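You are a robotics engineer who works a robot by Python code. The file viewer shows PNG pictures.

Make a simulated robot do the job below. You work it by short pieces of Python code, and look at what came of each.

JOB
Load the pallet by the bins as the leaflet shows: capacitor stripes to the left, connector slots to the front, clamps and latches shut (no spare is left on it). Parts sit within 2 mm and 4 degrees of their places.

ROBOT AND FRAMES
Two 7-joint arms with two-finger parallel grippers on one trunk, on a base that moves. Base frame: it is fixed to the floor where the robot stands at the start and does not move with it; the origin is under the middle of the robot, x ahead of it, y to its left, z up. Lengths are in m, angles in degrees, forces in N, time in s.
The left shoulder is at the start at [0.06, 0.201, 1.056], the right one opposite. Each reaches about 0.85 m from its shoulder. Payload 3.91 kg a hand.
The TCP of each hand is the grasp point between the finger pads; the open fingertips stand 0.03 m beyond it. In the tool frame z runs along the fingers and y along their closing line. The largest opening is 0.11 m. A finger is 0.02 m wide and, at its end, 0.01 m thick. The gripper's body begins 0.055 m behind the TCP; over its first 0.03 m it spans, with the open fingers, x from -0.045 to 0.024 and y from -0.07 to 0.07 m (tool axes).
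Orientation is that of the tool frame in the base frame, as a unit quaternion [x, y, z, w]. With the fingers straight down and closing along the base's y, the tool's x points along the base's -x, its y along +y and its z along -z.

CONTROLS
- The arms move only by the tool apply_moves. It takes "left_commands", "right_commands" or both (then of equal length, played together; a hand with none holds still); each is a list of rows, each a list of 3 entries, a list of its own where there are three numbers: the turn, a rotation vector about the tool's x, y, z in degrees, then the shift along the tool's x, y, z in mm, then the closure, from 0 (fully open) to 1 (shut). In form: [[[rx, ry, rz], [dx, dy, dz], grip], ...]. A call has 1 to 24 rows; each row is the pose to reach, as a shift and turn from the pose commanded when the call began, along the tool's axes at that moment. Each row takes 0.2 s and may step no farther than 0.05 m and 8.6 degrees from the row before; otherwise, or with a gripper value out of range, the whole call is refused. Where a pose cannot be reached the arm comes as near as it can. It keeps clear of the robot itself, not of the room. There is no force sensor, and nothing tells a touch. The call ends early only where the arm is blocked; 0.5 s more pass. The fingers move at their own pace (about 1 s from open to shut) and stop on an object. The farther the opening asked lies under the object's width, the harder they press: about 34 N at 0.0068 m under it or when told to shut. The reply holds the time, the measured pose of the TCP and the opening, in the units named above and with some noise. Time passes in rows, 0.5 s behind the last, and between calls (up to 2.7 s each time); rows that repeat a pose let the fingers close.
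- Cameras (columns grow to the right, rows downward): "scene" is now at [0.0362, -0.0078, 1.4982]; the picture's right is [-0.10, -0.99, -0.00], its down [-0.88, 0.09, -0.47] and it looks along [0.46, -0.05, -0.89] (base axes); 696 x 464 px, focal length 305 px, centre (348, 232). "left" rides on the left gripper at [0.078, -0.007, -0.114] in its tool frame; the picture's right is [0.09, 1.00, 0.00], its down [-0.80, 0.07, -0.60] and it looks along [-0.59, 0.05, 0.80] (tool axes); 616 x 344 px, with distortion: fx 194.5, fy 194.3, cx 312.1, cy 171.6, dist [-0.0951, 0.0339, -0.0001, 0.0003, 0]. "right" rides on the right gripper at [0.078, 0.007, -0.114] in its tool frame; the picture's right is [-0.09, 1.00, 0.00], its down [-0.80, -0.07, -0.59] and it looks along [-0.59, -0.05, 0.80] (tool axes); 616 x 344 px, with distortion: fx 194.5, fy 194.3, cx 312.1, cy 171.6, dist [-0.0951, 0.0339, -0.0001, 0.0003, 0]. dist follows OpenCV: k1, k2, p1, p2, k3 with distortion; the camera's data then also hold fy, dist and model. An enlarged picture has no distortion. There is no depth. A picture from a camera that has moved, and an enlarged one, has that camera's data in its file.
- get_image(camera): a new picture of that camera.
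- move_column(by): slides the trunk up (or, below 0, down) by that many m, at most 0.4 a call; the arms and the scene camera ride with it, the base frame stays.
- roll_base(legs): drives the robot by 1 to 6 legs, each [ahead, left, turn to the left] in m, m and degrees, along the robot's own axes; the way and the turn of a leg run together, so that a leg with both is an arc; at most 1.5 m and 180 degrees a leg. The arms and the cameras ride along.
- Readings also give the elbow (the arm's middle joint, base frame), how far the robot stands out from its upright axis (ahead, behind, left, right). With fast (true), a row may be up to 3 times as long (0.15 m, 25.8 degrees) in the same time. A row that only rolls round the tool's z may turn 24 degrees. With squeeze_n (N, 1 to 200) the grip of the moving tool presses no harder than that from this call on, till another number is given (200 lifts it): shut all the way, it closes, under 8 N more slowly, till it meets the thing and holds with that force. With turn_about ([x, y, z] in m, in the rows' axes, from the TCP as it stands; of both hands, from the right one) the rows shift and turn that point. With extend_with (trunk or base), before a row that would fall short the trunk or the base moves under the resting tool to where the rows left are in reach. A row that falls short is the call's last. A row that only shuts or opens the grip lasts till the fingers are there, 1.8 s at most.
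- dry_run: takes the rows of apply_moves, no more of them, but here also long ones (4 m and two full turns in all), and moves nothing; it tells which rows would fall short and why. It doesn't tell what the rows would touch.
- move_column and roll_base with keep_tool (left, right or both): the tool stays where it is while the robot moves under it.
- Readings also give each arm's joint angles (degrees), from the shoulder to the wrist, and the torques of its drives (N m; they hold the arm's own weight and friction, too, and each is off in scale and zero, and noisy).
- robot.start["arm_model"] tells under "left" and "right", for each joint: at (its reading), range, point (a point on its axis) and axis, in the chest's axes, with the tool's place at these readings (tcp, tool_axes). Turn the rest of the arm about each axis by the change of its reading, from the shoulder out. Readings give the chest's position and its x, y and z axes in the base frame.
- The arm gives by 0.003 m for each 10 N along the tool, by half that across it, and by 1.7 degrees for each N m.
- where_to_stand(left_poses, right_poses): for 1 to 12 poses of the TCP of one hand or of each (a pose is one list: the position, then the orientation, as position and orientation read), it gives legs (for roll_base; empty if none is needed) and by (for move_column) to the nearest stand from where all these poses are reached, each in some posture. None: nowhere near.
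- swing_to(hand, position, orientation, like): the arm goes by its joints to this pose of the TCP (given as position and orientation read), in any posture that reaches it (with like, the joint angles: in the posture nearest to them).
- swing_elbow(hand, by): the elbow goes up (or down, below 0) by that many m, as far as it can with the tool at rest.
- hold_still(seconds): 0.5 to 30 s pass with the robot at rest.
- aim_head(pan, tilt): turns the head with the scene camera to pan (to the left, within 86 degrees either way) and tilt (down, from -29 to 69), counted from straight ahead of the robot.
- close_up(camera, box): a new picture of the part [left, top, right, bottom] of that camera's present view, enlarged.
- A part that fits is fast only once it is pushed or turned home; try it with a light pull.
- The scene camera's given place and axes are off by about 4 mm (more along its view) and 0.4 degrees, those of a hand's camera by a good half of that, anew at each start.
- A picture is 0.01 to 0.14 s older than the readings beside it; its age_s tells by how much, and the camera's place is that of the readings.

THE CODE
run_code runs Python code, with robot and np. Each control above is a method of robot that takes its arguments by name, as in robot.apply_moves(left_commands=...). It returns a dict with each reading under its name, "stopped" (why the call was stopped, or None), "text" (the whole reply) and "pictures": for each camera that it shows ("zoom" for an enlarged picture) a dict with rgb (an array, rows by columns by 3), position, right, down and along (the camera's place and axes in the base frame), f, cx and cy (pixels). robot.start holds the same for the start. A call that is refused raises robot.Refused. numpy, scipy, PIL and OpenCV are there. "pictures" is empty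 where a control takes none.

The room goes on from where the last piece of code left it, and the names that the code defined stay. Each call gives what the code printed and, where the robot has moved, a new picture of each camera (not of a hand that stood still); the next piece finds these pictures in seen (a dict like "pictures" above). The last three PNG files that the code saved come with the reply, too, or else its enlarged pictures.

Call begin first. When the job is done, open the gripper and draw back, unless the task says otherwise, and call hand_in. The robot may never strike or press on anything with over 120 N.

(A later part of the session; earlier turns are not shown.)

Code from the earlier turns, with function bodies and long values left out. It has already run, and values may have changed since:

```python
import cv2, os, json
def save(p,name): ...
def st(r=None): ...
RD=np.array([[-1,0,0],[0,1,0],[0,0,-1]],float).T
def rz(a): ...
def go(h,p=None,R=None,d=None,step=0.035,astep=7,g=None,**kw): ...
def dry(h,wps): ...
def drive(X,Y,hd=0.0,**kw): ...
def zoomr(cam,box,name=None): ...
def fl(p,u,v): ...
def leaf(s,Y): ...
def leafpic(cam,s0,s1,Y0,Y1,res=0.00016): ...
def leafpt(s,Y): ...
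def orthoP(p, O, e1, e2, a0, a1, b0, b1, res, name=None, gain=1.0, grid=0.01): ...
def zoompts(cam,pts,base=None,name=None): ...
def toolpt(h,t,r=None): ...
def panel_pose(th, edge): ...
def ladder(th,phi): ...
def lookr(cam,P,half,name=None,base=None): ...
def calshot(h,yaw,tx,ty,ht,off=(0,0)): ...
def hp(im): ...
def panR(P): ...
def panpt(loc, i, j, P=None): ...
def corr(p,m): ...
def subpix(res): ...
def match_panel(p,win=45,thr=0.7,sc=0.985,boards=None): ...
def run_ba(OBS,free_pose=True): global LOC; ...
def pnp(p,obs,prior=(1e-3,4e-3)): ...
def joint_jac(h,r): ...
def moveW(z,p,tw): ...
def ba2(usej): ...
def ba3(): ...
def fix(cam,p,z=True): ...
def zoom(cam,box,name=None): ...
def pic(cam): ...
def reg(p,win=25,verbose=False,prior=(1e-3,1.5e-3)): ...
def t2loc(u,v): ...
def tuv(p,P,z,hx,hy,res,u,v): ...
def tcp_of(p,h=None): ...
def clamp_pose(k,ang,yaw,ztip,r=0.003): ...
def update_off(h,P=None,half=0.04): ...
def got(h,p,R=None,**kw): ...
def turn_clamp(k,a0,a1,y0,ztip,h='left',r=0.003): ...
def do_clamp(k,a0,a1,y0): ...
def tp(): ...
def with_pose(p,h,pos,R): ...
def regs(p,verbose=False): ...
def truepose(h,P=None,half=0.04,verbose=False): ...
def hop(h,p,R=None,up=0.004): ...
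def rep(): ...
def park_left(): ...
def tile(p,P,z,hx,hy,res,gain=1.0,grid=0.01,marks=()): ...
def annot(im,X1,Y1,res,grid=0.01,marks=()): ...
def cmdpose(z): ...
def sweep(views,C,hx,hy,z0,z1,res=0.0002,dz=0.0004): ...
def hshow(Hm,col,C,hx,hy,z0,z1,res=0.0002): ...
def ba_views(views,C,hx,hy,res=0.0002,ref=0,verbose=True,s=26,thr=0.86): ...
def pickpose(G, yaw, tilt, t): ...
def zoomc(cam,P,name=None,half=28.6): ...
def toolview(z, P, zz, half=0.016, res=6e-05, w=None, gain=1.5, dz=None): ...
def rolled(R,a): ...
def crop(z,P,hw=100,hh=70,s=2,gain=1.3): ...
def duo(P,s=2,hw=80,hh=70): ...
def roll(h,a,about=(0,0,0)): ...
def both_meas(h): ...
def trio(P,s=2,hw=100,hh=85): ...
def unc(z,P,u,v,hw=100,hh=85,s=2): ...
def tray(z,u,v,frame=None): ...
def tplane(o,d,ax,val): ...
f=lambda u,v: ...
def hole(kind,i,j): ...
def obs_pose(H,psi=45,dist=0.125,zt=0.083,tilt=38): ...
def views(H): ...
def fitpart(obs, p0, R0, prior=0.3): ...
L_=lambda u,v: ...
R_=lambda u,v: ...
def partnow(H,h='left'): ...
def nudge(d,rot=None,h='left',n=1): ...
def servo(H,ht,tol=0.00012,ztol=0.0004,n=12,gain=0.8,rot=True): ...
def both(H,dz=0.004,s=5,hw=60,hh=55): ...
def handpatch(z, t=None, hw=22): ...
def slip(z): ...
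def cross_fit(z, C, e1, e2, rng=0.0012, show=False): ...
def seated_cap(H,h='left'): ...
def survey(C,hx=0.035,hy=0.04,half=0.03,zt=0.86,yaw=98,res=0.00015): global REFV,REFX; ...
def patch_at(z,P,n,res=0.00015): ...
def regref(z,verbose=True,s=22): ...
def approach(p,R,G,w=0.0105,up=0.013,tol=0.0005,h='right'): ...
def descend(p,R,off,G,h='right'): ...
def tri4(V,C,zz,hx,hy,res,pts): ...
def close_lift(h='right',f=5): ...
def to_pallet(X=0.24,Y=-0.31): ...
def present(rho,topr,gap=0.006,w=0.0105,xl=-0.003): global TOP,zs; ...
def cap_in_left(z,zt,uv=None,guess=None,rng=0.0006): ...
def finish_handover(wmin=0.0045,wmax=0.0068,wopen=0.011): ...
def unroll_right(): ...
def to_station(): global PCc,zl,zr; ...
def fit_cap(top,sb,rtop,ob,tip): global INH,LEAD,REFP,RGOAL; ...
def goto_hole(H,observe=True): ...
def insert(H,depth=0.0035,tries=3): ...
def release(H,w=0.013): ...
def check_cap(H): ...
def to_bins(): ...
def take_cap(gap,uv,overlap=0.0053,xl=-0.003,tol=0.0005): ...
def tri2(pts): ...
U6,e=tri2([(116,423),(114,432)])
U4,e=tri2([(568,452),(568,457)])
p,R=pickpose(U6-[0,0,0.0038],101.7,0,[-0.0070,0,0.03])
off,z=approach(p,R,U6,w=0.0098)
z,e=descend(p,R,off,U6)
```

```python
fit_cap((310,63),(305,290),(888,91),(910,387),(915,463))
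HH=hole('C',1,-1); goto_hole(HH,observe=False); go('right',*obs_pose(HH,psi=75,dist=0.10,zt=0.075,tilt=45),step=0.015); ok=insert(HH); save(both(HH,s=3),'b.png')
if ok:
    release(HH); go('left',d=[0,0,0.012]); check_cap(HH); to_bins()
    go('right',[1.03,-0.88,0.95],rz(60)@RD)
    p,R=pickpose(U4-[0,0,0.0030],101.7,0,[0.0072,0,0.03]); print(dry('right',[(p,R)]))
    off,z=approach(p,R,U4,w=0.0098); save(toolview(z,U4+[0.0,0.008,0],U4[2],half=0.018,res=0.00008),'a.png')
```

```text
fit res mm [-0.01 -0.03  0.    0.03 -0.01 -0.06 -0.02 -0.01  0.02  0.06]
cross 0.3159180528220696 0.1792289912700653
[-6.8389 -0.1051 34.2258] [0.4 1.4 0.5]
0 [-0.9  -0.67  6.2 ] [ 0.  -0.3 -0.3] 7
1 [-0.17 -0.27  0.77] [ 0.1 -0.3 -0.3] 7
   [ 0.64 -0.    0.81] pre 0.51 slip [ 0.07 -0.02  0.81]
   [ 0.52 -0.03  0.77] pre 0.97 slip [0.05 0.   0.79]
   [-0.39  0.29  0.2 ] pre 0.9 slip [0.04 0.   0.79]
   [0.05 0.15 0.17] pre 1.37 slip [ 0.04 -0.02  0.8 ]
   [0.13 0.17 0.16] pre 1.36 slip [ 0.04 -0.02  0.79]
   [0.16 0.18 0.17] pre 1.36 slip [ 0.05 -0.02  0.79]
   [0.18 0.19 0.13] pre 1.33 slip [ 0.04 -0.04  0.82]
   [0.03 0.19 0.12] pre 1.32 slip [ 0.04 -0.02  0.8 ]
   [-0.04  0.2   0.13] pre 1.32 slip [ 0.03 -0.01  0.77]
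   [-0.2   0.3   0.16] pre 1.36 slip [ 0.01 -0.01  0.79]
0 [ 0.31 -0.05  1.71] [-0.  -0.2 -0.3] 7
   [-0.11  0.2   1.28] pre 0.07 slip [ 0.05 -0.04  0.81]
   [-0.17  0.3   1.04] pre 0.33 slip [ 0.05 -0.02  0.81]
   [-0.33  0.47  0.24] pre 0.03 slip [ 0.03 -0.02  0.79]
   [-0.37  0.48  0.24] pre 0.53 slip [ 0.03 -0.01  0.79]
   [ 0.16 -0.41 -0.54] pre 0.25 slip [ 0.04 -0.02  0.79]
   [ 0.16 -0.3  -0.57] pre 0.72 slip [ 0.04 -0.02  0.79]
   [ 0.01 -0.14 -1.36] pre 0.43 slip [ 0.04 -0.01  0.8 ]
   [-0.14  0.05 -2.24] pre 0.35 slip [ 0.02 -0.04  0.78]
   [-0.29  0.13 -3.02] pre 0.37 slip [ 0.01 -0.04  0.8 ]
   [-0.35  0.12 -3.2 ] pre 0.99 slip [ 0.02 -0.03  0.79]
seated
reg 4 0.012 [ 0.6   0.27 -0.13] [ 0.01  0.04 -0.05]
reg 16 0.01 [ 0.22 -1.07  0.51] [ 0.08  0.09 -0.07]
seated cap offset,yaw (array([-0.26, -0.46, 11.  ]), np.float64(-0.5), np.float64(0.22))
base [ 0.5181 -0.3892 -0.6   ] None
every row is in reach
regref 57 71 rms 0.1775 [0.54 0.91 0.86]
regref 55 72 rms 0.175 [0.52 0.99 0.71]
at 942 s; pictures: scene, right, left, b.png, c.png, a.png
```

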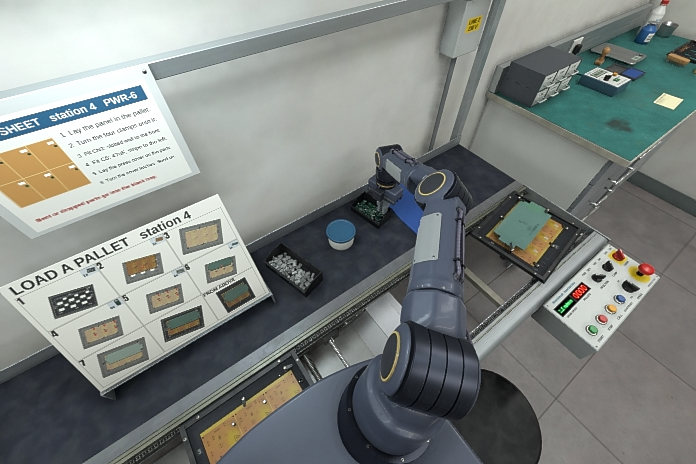

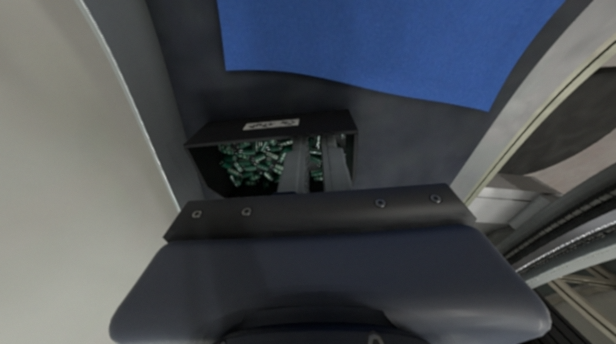

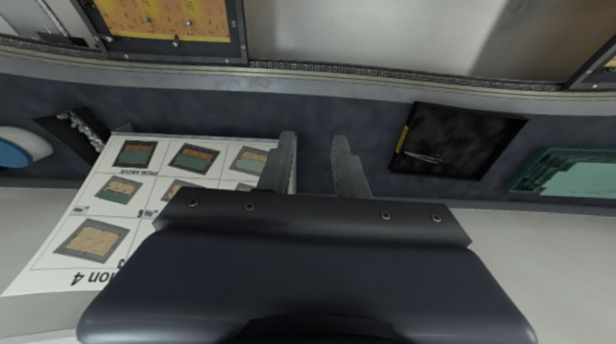

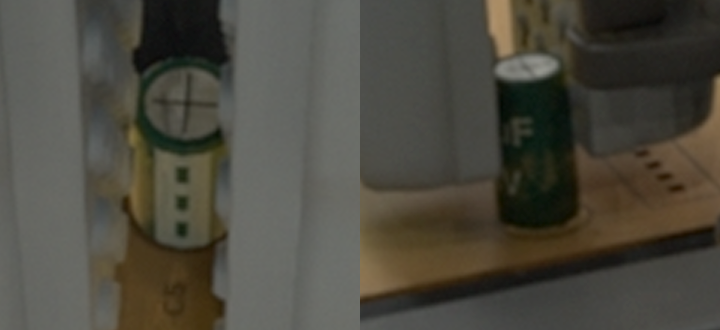

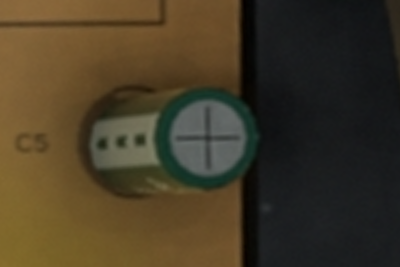

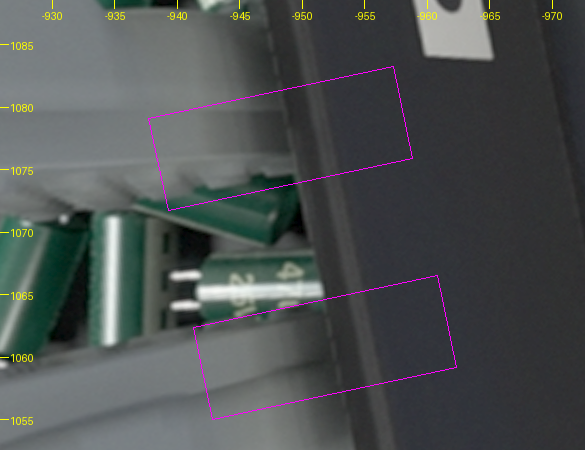

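```python
z,e=descend(p,R,off,U4); save(crop(z,U4+[0,0.008,0],150,100,2),'b.png')
if e[2]<0.0016: zh=close_lift()
```

```text
regref 37 55 rms 0.2075 [1.18 1.16 3.3 ]
at depth err [0.66 0.17 2.59]
at 944 s; pictures: scene, right, b.png
```

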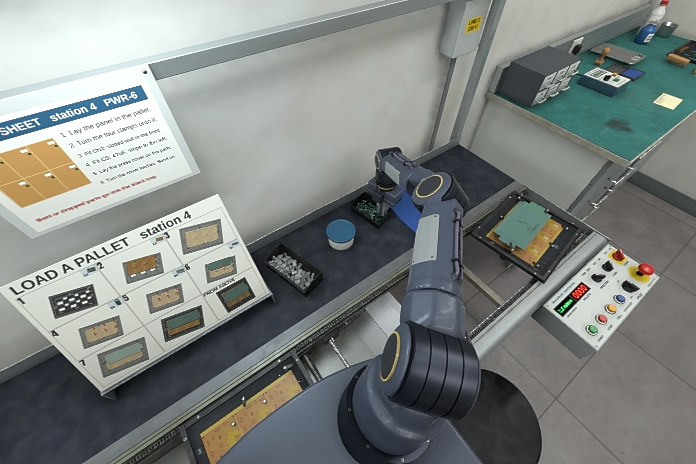

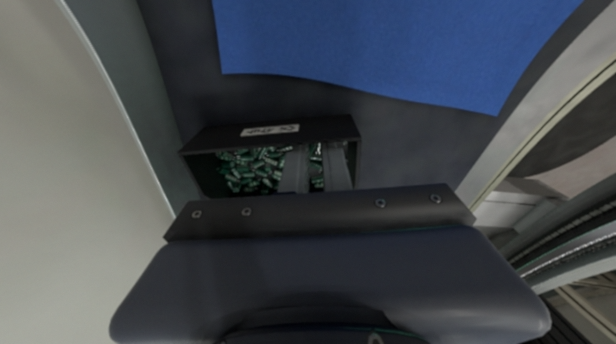

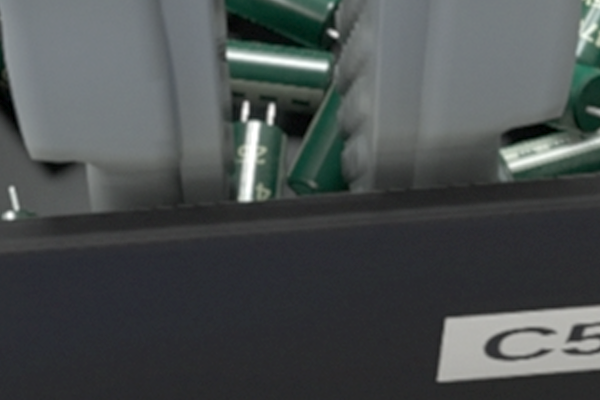

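```python
go('right',d=[-0.0005,0,0.0016],step=0.002); z=regref(zoomc('right',U4-R[:,0]*0.008,half=36)); print((tcp_of(z)[0]-p)*1000)
zh=close_lift()
```

```text
regref 43 58 rms 0.195 [1.63 0.66 2.44]
[ 0.6152 -0.3325  3.3315]
w 0.0053 0.0052
0.0057
at 948 s; pictures: scene, right, a.png
```

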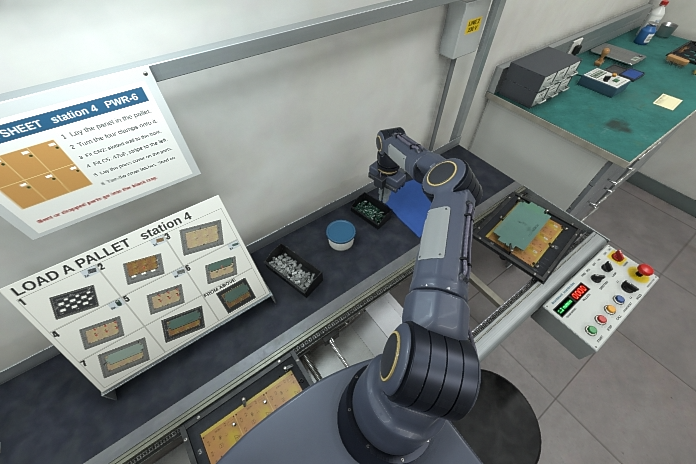

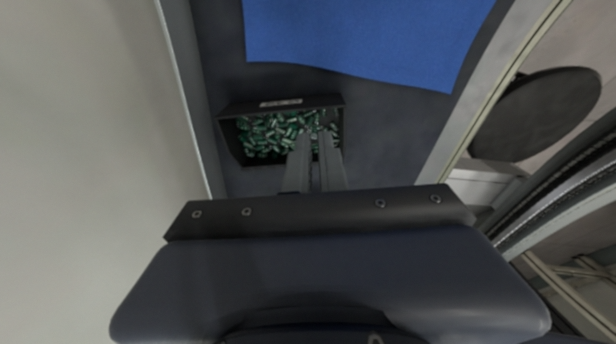

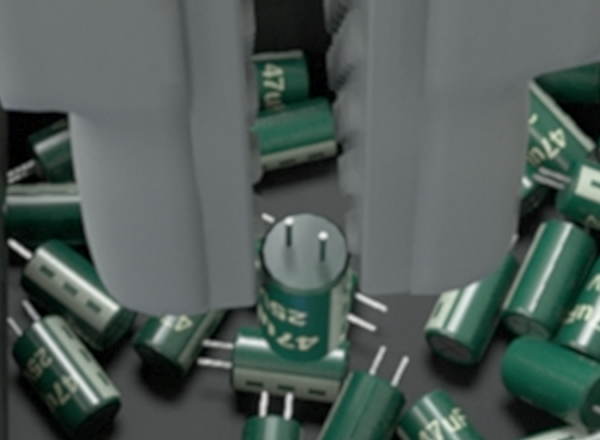

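```python
to_pallet(); present(63,[0.007,0,0.0398],gap=0.007,xl=-0.004); st()
```

```text
base [ 0.2414 -0.3108 -0.4   ] None
left p [ 0.6916 -0.2646  0.9567] x [-1.    -0.006  0.002] y [-0.002  0.002 -1.   ] z [ 0.006 -1.    -0.002] w 0.0106 q [20.3, 63.5, 6.0, 98.3, 65.6, 71.3, -70.2] elb [0.59 0.04 1.24]
right p [ 0.7    -0.3422  0.9495] x [-0.454 -0.     0.891] y [0.891 0.002 0.454] z [-0.001  1.    -0.001] w 0.0057 q [39.8, 74.7, 36.8, 95.1, 36.9, 51.4, 11.2] elb [ 0.55 -0.74  1.14]
base [ 0.2415 -0.3108] -0.4 chest z 1.1311 out [0.522, 0.287, 0.425, 0.51] stopped None t 971.0
at 971 s; pictures: scene, right, left, a.png
```

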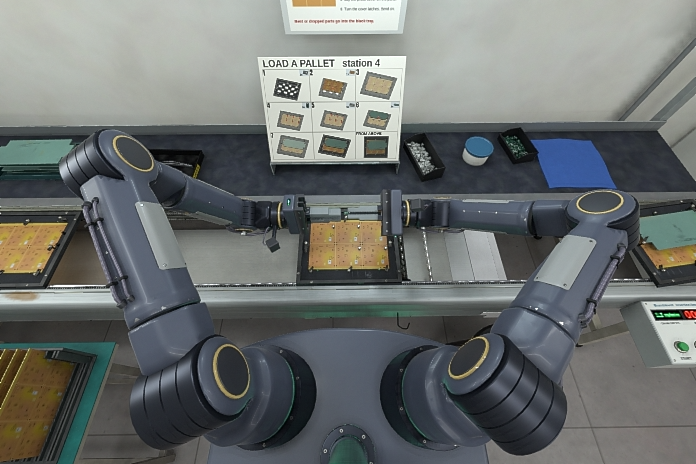

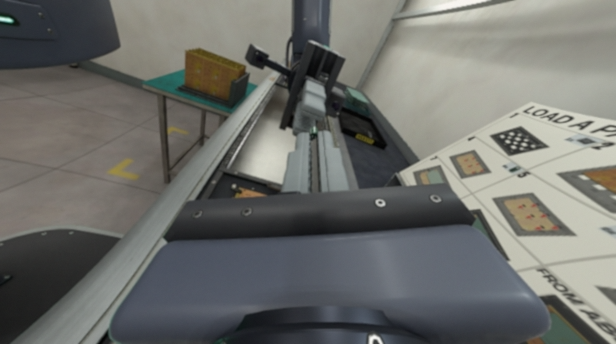

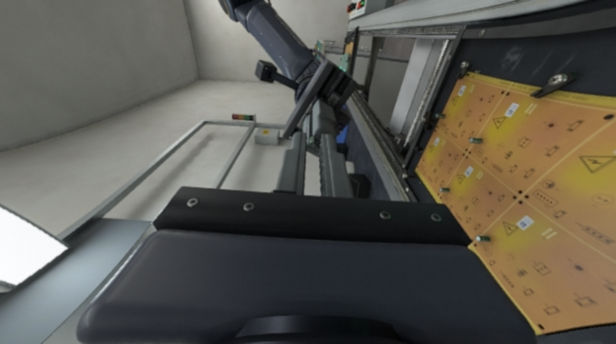

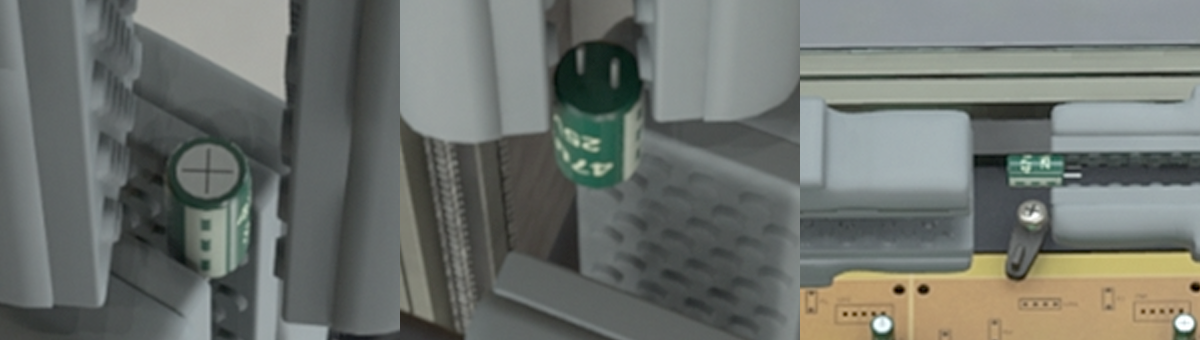

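```python
take_cap(0.0076,(208,170),overlap=0.0052,xl=-0.005,tol=0.0004)
unroll_right(); to_station(); os.remove('b.png')
```

```text
cap top in left [-5.9   0.32 37.6 ] -3.1 0.24
cap top in left [-4.36 -0.85 24.8 ] 0.4 0.27
cap top in left [-4.31  0.56 24.8 ] 0.4 0.27
cap top in left [-4.6   0.01 24.8 ] 0.3 0.27
left w 0.0054
0.0055
reg 5 0.018 [ 0.03 -0.1   0.42] [-0.    0.04 -0.05]
reg 12 0.014 [ 0.63 -0.86  1.29] [-0.01  0.18  0.  ]
at 996 s; pictures: scene, right, left, a.png
```

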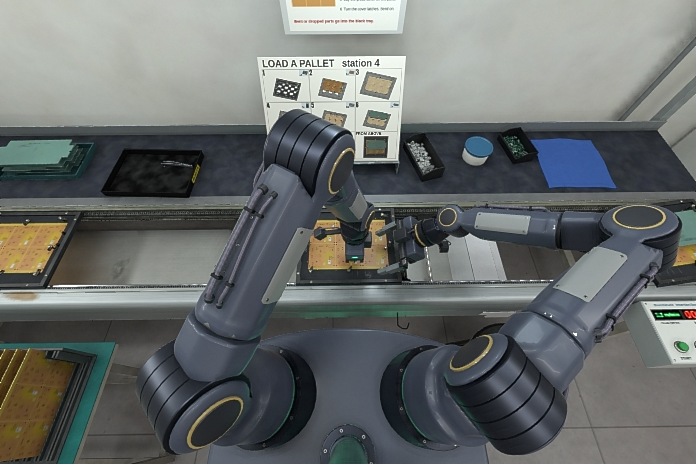

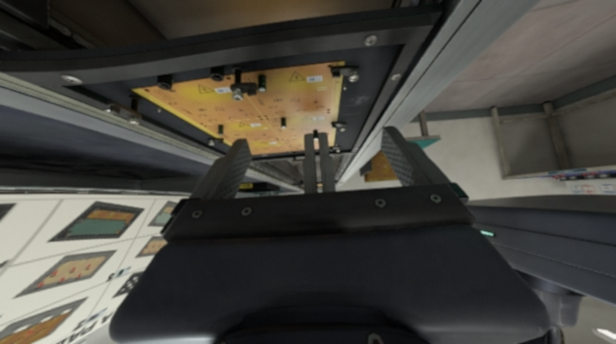

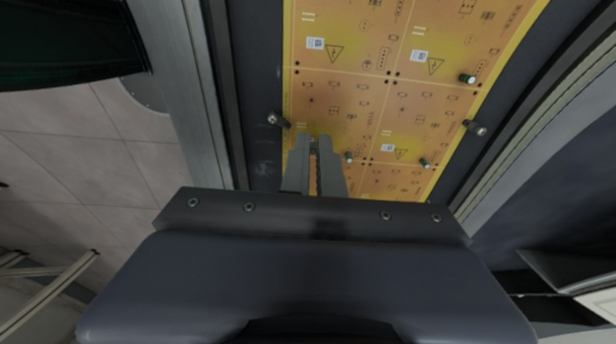

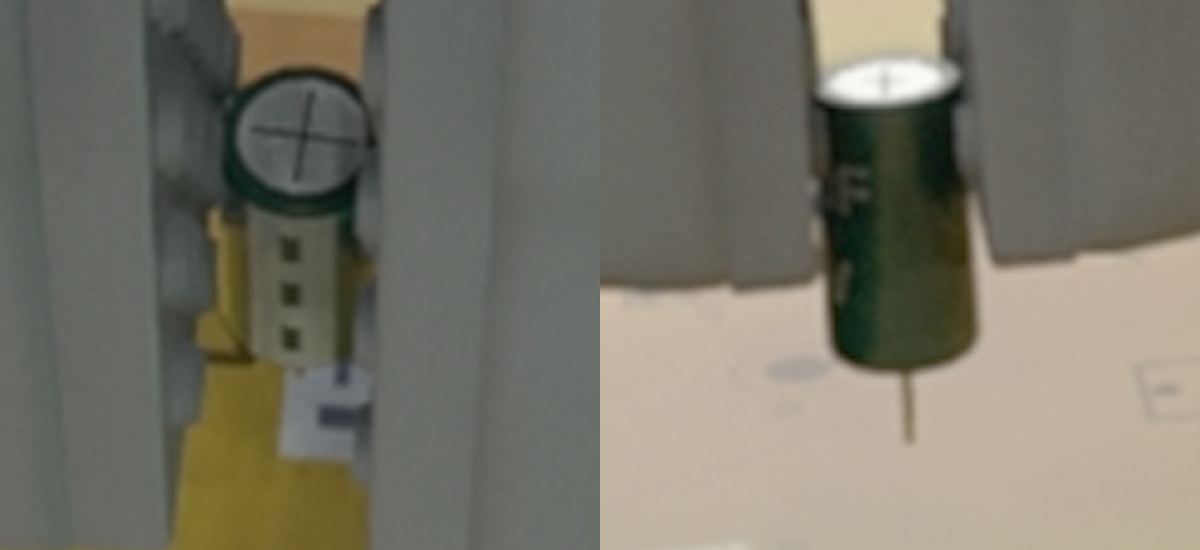

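```python
fit_cap((303,135),(292,366),(886,81),(905,371),(910,443))
BIAS=np.array([-0.00005,-0.0001,0])
HH=hole('C',0,-1); goto_hole(HH); ok=insert(HH+BIAS); save(both(HH,s=3),'b.png')
if ok:
    release(HH); go('left',d=[0,0,0.012]); check_cap(HH); to_bins()
    go('right',[1.03,-0.86,0.95],rz(60)@RD)
    C3_=np.array([1.065,-0.930,0.778]); KC=survey(C3_,hx=0.04,hy=0.04,half=0.034)
    save(np.hstack([tile(KC[i],C3_,0.780,0.03,0.034,0.00012,gain=1.5,grid=0.005) for i in (1,2)]),'a.png')
```

```text
fit res mm [ 0.01 -0.03 -0.01  0.03  0.   -0.06  0.01 -0.   -0.    0.06]
cross -0.987582549610547 0.18216507136821747
[-3.8493 -0.0776 34.5863] [ 0.4 -0.  -3.5]
0 [ 0.78 -0.61  5.47] [-0.1  0.  -0. ] 5
1 [ 0.5  -0.29  1.  ] [-0.1 -0.  -0. ] 5
2 [0.48 0.45 1.16] [-0.1  0.  -0. ] 5
3 [-0.94  0.38  1.2 ] [-0.1  0.1 -0. ] 5
4 [ 0.27 -0.81  1.59] [-0.1  0.  -0. ] 5
5 [0.24 0.51 1.5 ] [-0.1  0.1 -0. ] 5
6 [0.29 0.39 1.56] [-0.1  0.1 -0. ] 5
7 [-1.    0.61  0.52] [-0.1  0.1 -0. ] 5
   [-0.08 -0.29  0.64] pre 0.38 slip [0.01 0.01 0.87]
   [ 0.91 -0.3   0.16] pre 0.4 slip [0.03 0.01 0.86]
   [-0.23 -0.01 -0.96] pre -0.22 slip [ 0.04 -0.02  0.86]
   [-0.09 -0.11 -0.86] pre 0.68 slip [ 0.04 -0.02  0.86]
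   [-0.13  0.02 -1.74] pre 0.6 slip [ 0.02 -0.01  0.88]
   [-0.17  0.17 -2.86] pre 0.28 slip [ 0.04 -0.01  0.87]
   [-0.22  0.18 -3.23] pre 0.71 slip [ 0.01 -0.01  0.88]
seated
reg 3 0.017 [ 0.35  0.55 -0.4 ] [ 0.    0.04 -0.11]
reg 8 0.023 [ 1.31 -0.26  1.31] [ 0.11  0.19 -0.06]
seated cap offset,yaw (array([ 0.32,  0.1 , 11.  ]), np.float64(-0.2), np.float64(0.21))
base [ 0.52   -0.3882 -0.5   ] None
tracks 242 210 [242. 236. 242. 186.] med err mm 0.04270358589587766 shifts [0.4639 0.2157 0.2334 0.4153]
[0.7719 0.7728 0.7743 0.7762 0.7786]
at 1045 s; pictures: scene, right, left, b.png, c.png, a.png
```

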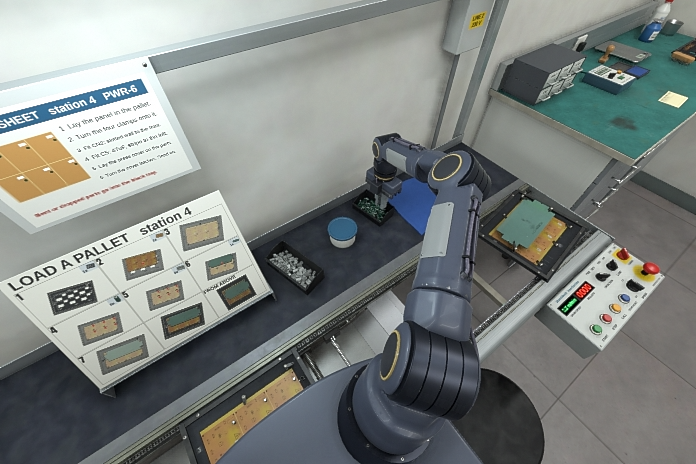

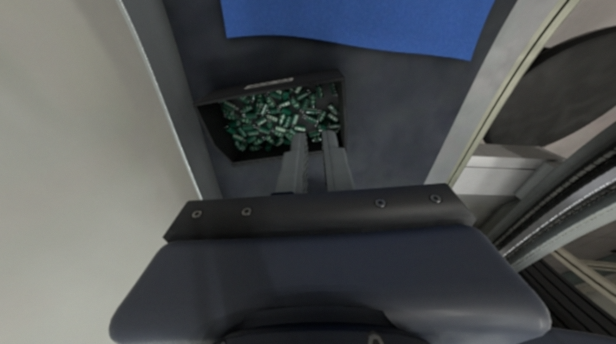

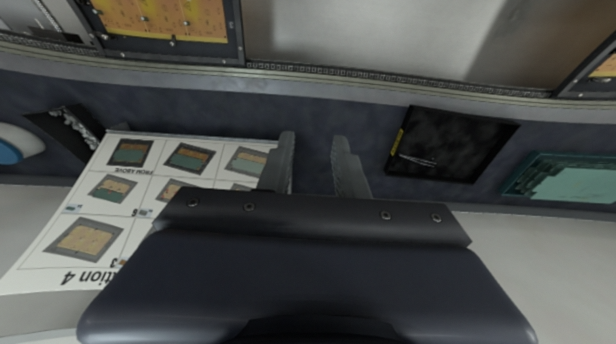

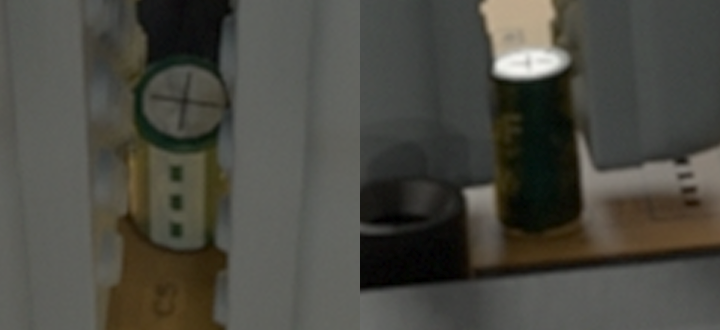

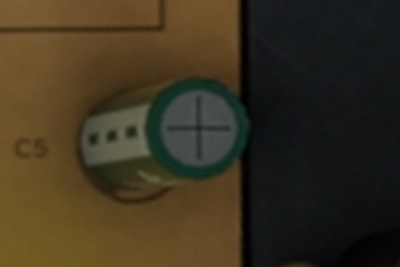

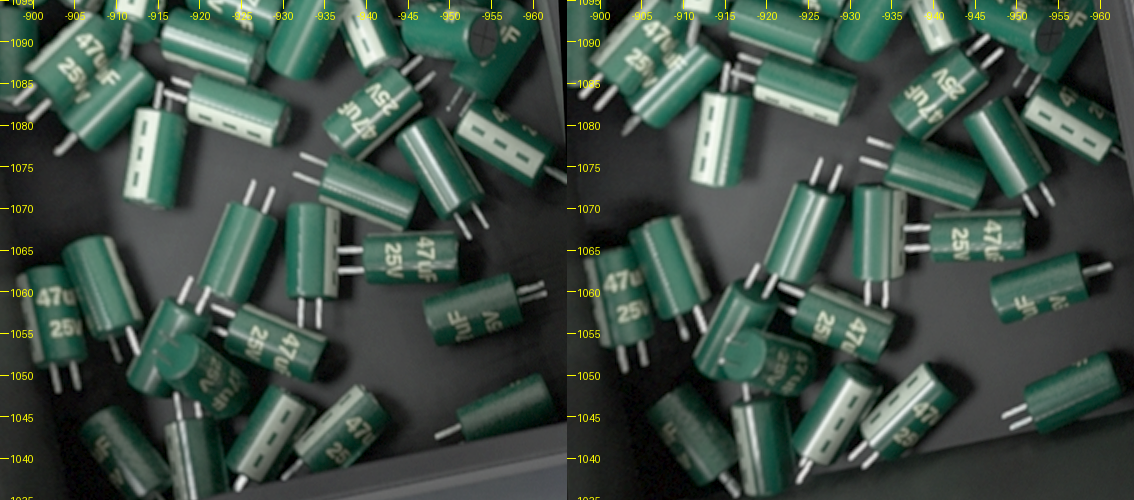

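```python
Pc=np.array([1.051,-0.920,0.778])
save(np.hstack([tile(KC[i],Pc,0.778,0.012,0.012,0.00008,gain=1.8,grid=0.005) for i in range(4)]),'a.png')
```

```text
at 1045 s; pictures: a.png
```

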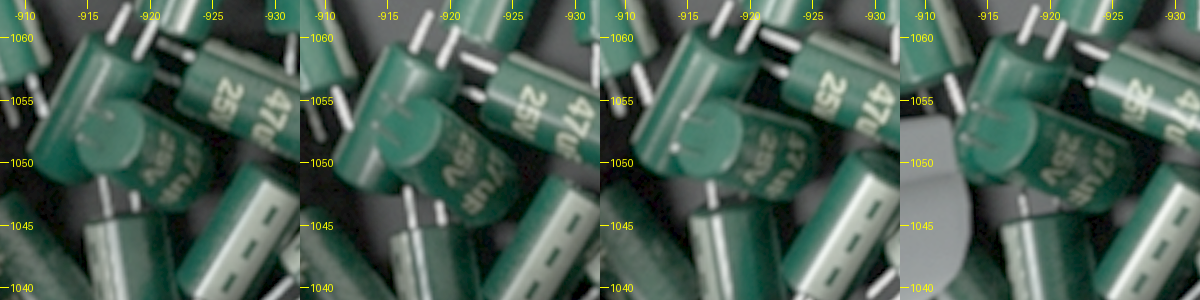

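```python
t4=lambda pts: tri4(KC,Pc,0.778,0.012,0.012,0.00008,pts)
Bs,e=t4([(111,141),(110,135),(109,143),(99,139)]); Tp,e2=t4([(83,122),(80,111),(80,131),(67,122)]); En,e3=t4([(183,177),(186,190),(197,163),(210,170)])
print(Bs,e,Tp,e2,En,e3)
for a in (Tp-Bs,Bs-En): print(np.linalg.norm(a),a/np.linalg.norm(a),np.degrees(np.arccos(a[2]/np.linalg.norm(a))),np.degrees(np.arctan2(a[1],a[0])))
print(t4([(128,2),(131,10),(130,-3),(137,6)]),t4([(155,24),(157,27),(157,20),(163,22)]))
```

```text
[ 1.0521 -0.9173  0.7807] [0.0001, 0.0002, 0.0002, 0.0002] [ 1.0537 -0.9156  0.7828] [0.0001, 0.0001, 0.0001, 0.0001] [ 1.0482 -0.9217  0.7707] [0.0003, 0.0005, 0.0005, 0.0004]
0.003183192372157892 [0.501  0.5368 0.6789] 47.244761426662016 46.976873997806244
0.011555596984834672 [0.3317 0.3759 0.8653] 30.085573234112374 48.57798876233679
(array([ 1.0626, -0.9177,  0.7749]), [0.0001, 0.0, 0.0001, 0.0002]) (array([ 1.0611, -0.9201,  0.776 ]), [0.0001, 0.0001, 0.0001, 0.0001])
at 1045 s; pictures: none, as the robot has not moved
```

```python
C4_=np.array([1.105,-0.928,0.778]); KD=survey(C4_,hx=0.035,hy=0.035,half=0.03)
save(np.vstack([np.hstack([tile(KD[i],C4_,0.778,0.024,0.028,0.00012,gain=1.6,grid=0.005) for i in r]) for r in ((0,1),(2,3))]),'a.png')
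```

```text
tracks 241 213 [241. 238. 240. 167.] med err mm 0.044433893659227126 shifts [0.9344 0.4045 0.3579 0.6817]
[0.7717 0.7728 0.7743 0.7774 0.7784]
at 1051 s; pictures: scene, right, a.png
```

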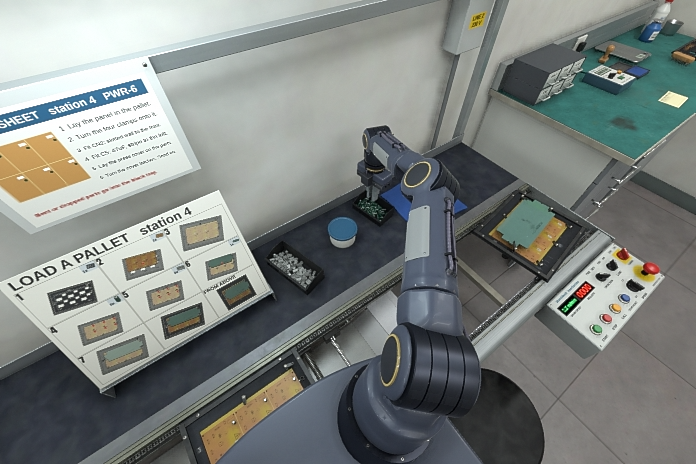

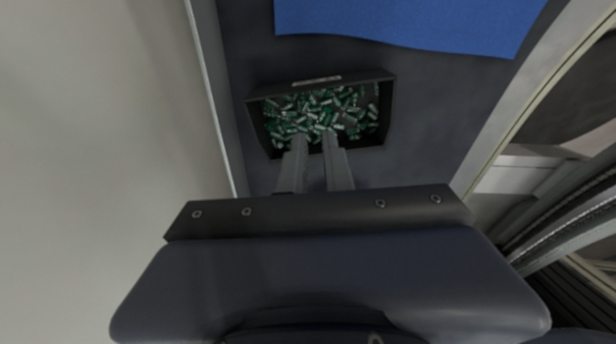

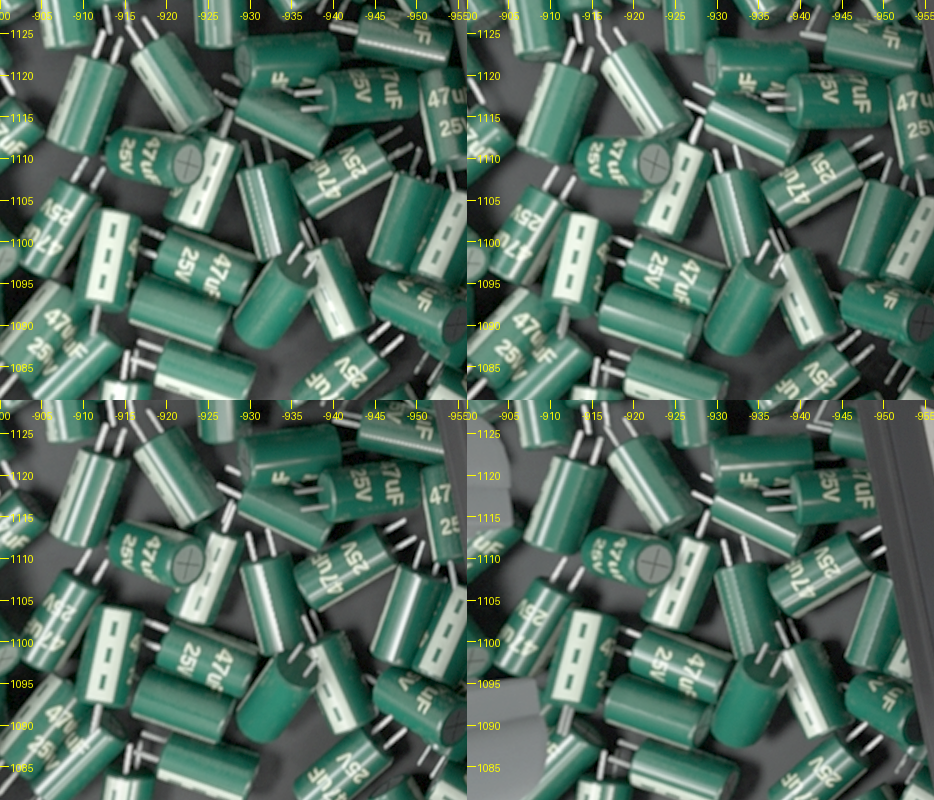

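```python
import inspect,time
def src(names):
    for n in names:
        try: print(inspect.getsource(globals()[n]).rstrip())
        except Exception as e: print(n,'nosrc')
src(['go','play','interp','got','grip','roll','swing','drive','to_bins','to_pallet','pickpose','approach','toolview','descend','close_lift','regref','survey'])
```

```text
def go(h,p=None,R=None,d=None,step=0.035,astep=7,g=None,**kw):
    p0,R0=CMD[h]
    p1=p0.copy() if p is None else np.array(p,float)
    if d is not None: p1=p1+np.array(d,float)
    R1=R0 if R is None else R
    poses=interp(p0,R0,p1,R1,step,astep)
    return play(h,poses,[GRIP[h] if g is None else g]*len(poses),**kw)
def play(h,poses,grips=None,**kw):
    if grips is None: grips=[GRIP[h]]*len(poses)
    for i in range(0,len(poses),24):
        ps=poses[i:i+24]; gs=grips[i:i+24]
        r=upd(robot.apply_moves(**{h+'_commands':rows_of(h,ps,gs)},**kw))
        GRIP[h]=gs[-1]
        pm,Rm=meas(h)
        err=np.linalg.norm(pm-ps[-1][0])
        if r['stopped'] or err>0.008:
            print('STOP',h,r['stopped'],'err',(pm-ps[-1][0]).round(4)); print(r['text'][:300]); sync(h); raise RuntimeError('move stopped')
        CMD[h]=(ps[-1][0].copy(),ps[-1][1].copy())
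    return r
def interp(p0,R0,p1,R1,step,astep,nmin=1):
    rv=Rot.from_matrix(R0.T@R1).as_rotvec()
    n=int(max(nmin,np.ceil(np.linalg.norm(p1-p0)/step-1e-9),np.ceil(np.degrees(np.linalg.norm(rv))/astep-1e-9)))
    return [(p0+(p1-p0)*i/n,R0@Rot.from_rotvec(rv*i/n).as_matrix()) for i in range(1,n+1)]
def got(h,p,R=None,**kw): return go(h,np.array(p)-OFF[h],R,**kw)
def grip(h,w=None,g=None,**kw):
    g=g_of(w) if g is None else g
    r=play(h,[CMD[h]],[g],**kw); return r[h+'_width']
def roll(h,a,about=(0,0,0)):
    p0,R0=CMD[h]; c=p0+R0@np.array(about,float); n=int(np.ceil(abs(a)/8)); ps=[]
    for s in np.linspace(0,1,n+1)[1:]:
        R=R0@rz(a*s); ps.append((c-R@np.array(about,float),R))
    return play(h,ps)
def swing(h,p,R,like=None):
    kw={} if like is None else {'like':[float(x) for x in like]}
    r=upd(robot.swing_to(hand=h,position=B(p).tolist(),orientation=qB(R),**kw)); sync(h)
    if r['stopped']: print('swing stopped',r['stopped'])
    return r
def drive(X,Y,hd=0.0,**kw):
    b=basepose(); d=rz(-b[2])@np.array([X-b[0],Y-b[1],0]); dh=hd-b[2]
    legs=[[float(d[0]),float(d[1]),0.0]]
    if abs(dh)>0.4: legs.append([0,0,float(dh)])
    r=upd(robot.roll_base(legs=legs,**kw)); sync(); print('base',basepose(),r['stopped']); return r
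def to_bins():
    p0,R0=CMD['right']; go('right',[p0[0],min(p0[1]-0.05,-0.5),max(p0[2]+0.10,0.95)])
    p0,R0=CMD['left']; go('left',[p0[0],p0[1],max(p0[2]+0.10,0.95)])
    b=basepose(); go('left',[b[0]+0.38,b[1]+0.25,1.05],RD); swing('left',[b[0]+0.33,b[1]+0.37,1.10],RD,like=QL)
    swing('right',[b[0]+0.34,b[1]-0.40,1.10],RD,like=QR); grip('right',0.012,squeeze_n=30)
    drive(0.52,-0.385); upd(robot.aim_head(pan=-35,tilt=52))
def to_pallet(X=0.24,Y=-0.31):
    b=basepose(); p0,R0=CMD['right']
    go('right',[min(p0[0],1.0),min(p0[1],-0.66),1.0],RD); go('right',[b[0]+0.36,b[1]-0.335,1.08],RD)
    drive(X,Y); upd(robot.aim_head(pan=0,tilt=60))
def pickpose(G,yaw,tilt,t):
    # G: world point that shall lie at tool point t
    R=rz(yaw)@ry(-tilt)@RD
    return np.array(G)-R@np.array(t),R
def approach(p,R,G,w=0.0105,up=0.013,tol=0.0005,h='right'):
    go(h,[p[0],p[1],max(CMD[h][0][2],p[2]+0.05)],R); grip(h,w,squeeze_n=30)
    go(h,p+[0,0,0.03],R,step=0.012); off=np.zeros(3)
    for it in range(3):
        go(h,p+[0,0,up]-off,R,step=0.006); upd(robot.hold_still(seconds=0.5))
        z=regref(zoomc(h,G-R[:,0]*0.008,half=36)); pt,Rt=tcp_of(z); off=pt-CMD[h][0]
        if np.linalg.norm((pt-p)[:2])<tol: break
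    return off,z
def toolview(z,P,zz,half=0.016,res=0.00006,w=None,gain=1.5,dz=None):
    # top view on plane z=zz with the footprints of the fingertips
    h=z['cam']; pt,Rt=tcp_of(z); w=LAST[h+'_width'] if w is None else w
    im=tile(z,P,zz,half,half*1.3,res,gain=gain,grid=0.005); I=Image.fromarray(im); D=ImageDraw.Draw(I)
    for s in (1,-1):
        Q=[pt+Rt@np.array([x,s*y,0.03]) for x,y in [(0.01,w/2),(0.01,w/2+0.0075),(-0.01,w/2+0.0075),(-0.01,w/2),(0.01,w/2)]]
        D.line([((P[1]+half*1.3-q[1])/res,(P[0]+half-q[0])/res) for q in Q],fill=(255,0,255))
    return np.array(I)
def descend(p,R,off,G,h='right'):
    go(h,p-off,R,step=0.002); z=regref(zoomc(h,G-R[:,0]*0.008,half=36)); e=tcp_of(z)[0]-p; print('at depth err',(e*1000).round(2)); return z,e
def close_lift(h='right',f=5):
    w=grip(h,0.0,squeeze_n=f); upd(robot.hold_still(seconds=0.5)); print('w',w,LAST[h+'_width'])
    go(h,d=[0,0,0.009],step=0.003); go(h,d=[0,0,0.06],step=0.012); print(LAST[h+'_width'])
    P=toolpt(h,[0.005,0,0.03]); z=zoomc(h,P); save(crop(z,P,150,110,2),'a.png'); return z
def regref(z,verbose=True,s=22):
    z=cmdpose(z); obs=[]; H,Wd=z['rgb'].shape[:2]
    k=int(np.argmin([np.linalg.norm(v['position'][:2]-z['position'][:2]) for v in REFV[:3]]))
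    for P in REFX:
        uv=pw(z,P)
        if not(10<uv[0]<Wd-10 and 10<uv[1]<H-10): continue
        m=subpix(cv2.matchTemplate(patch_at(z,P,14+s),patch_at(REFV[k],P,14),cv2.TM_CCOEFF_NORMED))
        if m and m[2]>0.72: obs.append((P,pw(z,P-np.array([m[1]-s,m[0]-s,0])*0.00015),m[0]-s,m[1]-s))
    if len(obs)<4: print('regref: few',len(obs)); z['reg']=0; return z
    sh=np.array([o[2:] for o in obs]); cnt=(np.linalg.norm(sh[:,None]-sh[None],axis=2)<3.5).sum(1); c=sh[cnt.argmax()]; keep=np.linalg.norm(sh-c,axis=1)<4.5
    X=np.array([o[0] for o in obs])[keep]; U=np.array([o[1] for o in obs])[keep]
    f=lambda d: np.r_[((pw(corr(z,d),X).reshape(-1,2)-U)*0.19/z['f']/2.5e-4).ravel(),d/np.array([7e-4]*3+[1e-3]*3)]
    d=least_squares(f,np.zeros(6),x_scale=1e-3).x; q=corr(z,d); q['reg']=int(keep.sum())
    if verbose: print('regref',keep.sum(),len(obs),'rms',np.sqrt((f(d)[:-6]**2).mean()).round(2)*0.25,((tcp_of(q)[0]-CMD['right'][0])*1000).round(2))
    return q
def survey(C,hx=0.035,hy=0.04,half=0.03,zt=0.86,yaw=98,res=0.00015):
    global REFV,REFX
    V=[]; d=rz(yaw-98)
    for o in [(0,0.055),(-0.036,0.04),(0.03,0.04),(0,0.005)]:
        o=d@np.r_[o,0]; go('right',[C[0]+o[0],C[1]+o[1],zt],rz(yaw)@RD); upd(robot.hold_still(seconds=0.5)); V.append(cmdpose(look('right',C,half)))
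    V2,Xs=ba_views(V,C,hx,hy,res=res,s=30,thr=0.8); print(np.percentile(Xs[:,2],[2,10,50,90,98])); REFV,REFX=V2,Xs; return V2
at 1051 s; pictures: none, as the robot has not moved
```

```python
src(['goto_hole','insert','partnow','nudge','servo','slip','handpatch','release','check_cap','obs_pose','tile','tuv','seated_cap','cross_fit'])
T=[tile(KD[i],C4_,0.778,0.024,0.028,0.00012) for i in range(4)]
save(np.vstack([np.hstack(T[:2]),np.hstack(T[2:])]),'a.png')
```

```text
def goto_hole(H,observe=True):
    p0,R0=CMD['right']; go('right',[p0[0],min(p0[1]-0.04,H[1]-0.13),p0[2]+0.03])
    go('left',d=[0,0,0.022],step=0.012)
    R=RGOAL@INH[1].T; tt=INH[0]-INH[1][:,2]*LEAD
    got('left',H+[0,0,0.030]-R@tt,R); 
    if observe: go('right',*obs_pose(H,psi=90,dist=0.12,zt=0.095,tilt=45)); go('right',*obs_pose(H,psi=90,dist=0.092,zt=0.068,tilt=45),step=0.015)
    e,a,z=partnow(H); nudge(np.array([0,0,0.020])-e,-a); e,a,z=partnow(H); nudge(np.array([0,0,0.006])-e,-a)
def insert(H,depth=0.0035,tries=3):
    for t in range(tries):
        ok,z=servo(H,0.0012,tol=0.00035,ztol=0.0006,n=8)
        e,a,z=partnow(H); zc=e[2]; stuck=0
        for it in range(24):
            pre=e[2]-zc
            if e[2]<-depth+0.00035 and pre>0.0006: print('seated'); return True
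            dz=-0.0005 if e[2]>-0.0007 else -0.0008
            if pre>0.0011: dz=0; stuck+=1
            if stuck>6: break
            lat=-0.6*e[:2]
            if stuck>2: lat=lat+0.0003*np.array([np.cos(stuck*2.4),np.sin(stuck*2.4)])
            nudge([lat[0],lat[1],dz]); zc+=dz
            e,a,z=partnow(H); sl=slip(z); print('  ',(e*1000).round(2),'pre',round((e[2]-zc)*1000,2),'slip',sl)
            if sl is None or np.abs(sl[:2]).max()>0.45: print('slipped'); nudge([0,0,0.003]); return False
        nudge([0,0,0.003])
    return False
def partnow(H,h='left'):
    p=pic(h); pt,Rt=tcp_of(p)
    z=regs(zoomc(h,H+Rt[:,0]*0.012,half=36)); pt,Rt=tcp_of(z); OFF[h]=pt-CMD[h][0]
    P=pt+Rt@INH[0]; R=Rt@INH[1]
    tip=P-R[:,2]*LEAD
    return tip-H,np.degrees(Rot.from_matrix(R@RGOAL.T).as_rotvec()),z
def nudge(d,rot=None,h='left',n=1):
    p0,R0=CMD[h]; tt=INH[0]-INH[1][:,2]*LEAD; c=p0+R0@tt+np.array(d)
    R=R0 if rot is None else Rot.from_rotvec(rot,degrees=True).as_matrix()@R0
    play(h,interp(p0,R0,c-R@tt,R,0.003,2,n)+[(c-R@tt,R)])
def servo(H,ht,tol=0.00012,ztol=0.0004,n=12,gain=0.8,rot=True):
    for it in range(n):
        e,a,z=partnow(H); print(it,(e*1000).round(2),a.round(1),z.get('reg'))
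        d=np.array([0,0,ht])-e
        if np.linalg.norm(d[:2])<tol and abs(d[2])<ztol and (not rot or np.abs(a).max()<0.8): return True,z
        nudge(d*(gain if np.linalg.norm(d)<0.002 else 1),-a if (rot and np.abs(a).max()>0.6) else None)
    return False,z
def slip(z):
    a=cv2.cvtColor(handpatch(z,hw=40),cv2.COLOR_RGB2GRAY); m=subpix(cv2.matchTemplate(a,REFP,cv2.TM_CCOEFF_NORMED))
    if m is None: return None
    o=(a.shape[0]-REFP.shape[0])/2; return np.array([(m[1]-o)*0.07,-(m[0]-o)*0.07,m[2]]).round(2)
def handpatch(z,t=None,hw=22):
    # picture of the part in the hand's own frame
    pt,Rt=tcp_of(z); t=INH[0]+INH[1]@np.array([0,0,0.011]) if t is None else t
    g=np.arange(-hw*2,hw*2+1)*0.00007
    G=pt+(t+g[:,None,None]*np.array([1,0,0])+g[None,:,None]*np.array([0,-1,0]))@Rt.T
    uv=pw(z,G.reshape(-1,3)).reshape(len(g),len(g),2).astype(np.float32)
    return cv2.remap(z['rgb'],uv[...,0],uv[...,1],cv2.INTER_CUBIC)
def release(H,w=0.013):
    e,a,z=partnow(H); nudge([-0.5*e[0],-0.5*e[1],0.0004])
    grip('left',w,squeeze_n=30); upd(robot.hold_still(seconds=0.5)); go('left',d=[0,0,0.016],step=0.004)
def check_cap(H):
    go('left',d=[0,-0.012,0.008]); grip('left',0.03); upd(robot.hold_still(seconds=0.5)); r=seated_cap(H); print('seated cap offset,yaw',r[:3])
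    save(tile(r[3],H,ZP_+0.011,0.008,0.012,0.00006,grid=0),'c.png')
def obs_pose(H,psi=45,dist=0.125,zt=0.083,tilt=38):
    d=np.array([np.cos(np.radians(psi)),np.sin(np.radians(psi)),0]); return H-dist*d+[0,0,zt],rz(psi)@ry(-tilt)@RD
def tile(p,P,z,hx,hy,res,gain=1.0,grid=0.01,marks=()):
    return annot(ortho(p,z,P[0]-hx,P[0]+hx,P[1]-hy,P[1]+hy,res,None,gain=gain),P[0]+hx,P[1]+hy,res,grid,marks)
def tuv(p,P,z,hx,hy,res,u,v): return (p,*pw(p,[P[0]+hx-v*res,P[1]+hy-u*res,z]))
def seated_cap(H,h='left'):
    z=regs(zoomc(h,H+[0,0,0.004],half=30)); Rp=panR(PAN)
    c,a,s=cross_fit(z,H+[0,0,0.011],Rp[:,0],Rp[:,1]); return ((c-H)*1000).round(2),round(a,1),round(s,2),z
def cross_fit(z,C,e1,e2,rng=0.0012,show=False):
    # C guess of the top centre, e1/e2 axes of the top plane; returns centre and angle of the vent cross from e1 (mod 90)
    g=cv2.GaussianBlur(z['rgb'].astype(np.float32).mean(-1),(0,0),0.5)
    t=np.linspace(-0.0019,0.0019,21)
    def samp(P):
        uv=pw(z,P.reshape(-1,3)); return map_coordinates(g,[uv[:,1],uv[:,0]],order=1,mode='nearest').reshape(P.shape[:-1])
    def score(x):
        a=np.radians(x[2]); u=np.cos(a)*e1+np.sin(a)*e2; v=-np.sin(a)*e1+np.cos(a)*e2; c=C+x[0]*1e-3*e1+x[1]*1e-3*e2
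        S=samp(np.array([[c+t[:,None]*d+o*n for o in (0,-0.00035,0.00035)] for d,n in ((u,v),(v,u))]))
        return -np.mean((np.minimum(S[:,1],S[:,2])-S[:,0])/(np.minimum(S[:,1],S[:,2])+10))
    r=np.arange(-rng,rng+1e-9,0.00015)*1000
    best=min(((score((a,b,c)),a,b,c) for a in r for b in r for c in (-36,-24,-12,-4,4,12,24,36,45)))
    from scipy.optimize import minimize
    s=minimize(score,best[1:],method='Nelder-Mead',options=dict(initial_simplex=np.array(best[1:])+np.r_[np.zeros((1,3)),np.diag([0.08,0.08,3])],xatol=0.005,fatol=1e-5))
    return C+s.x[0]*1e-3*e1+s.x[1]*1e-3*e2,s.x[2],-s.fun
at 1051 s; pictures: a.png
```

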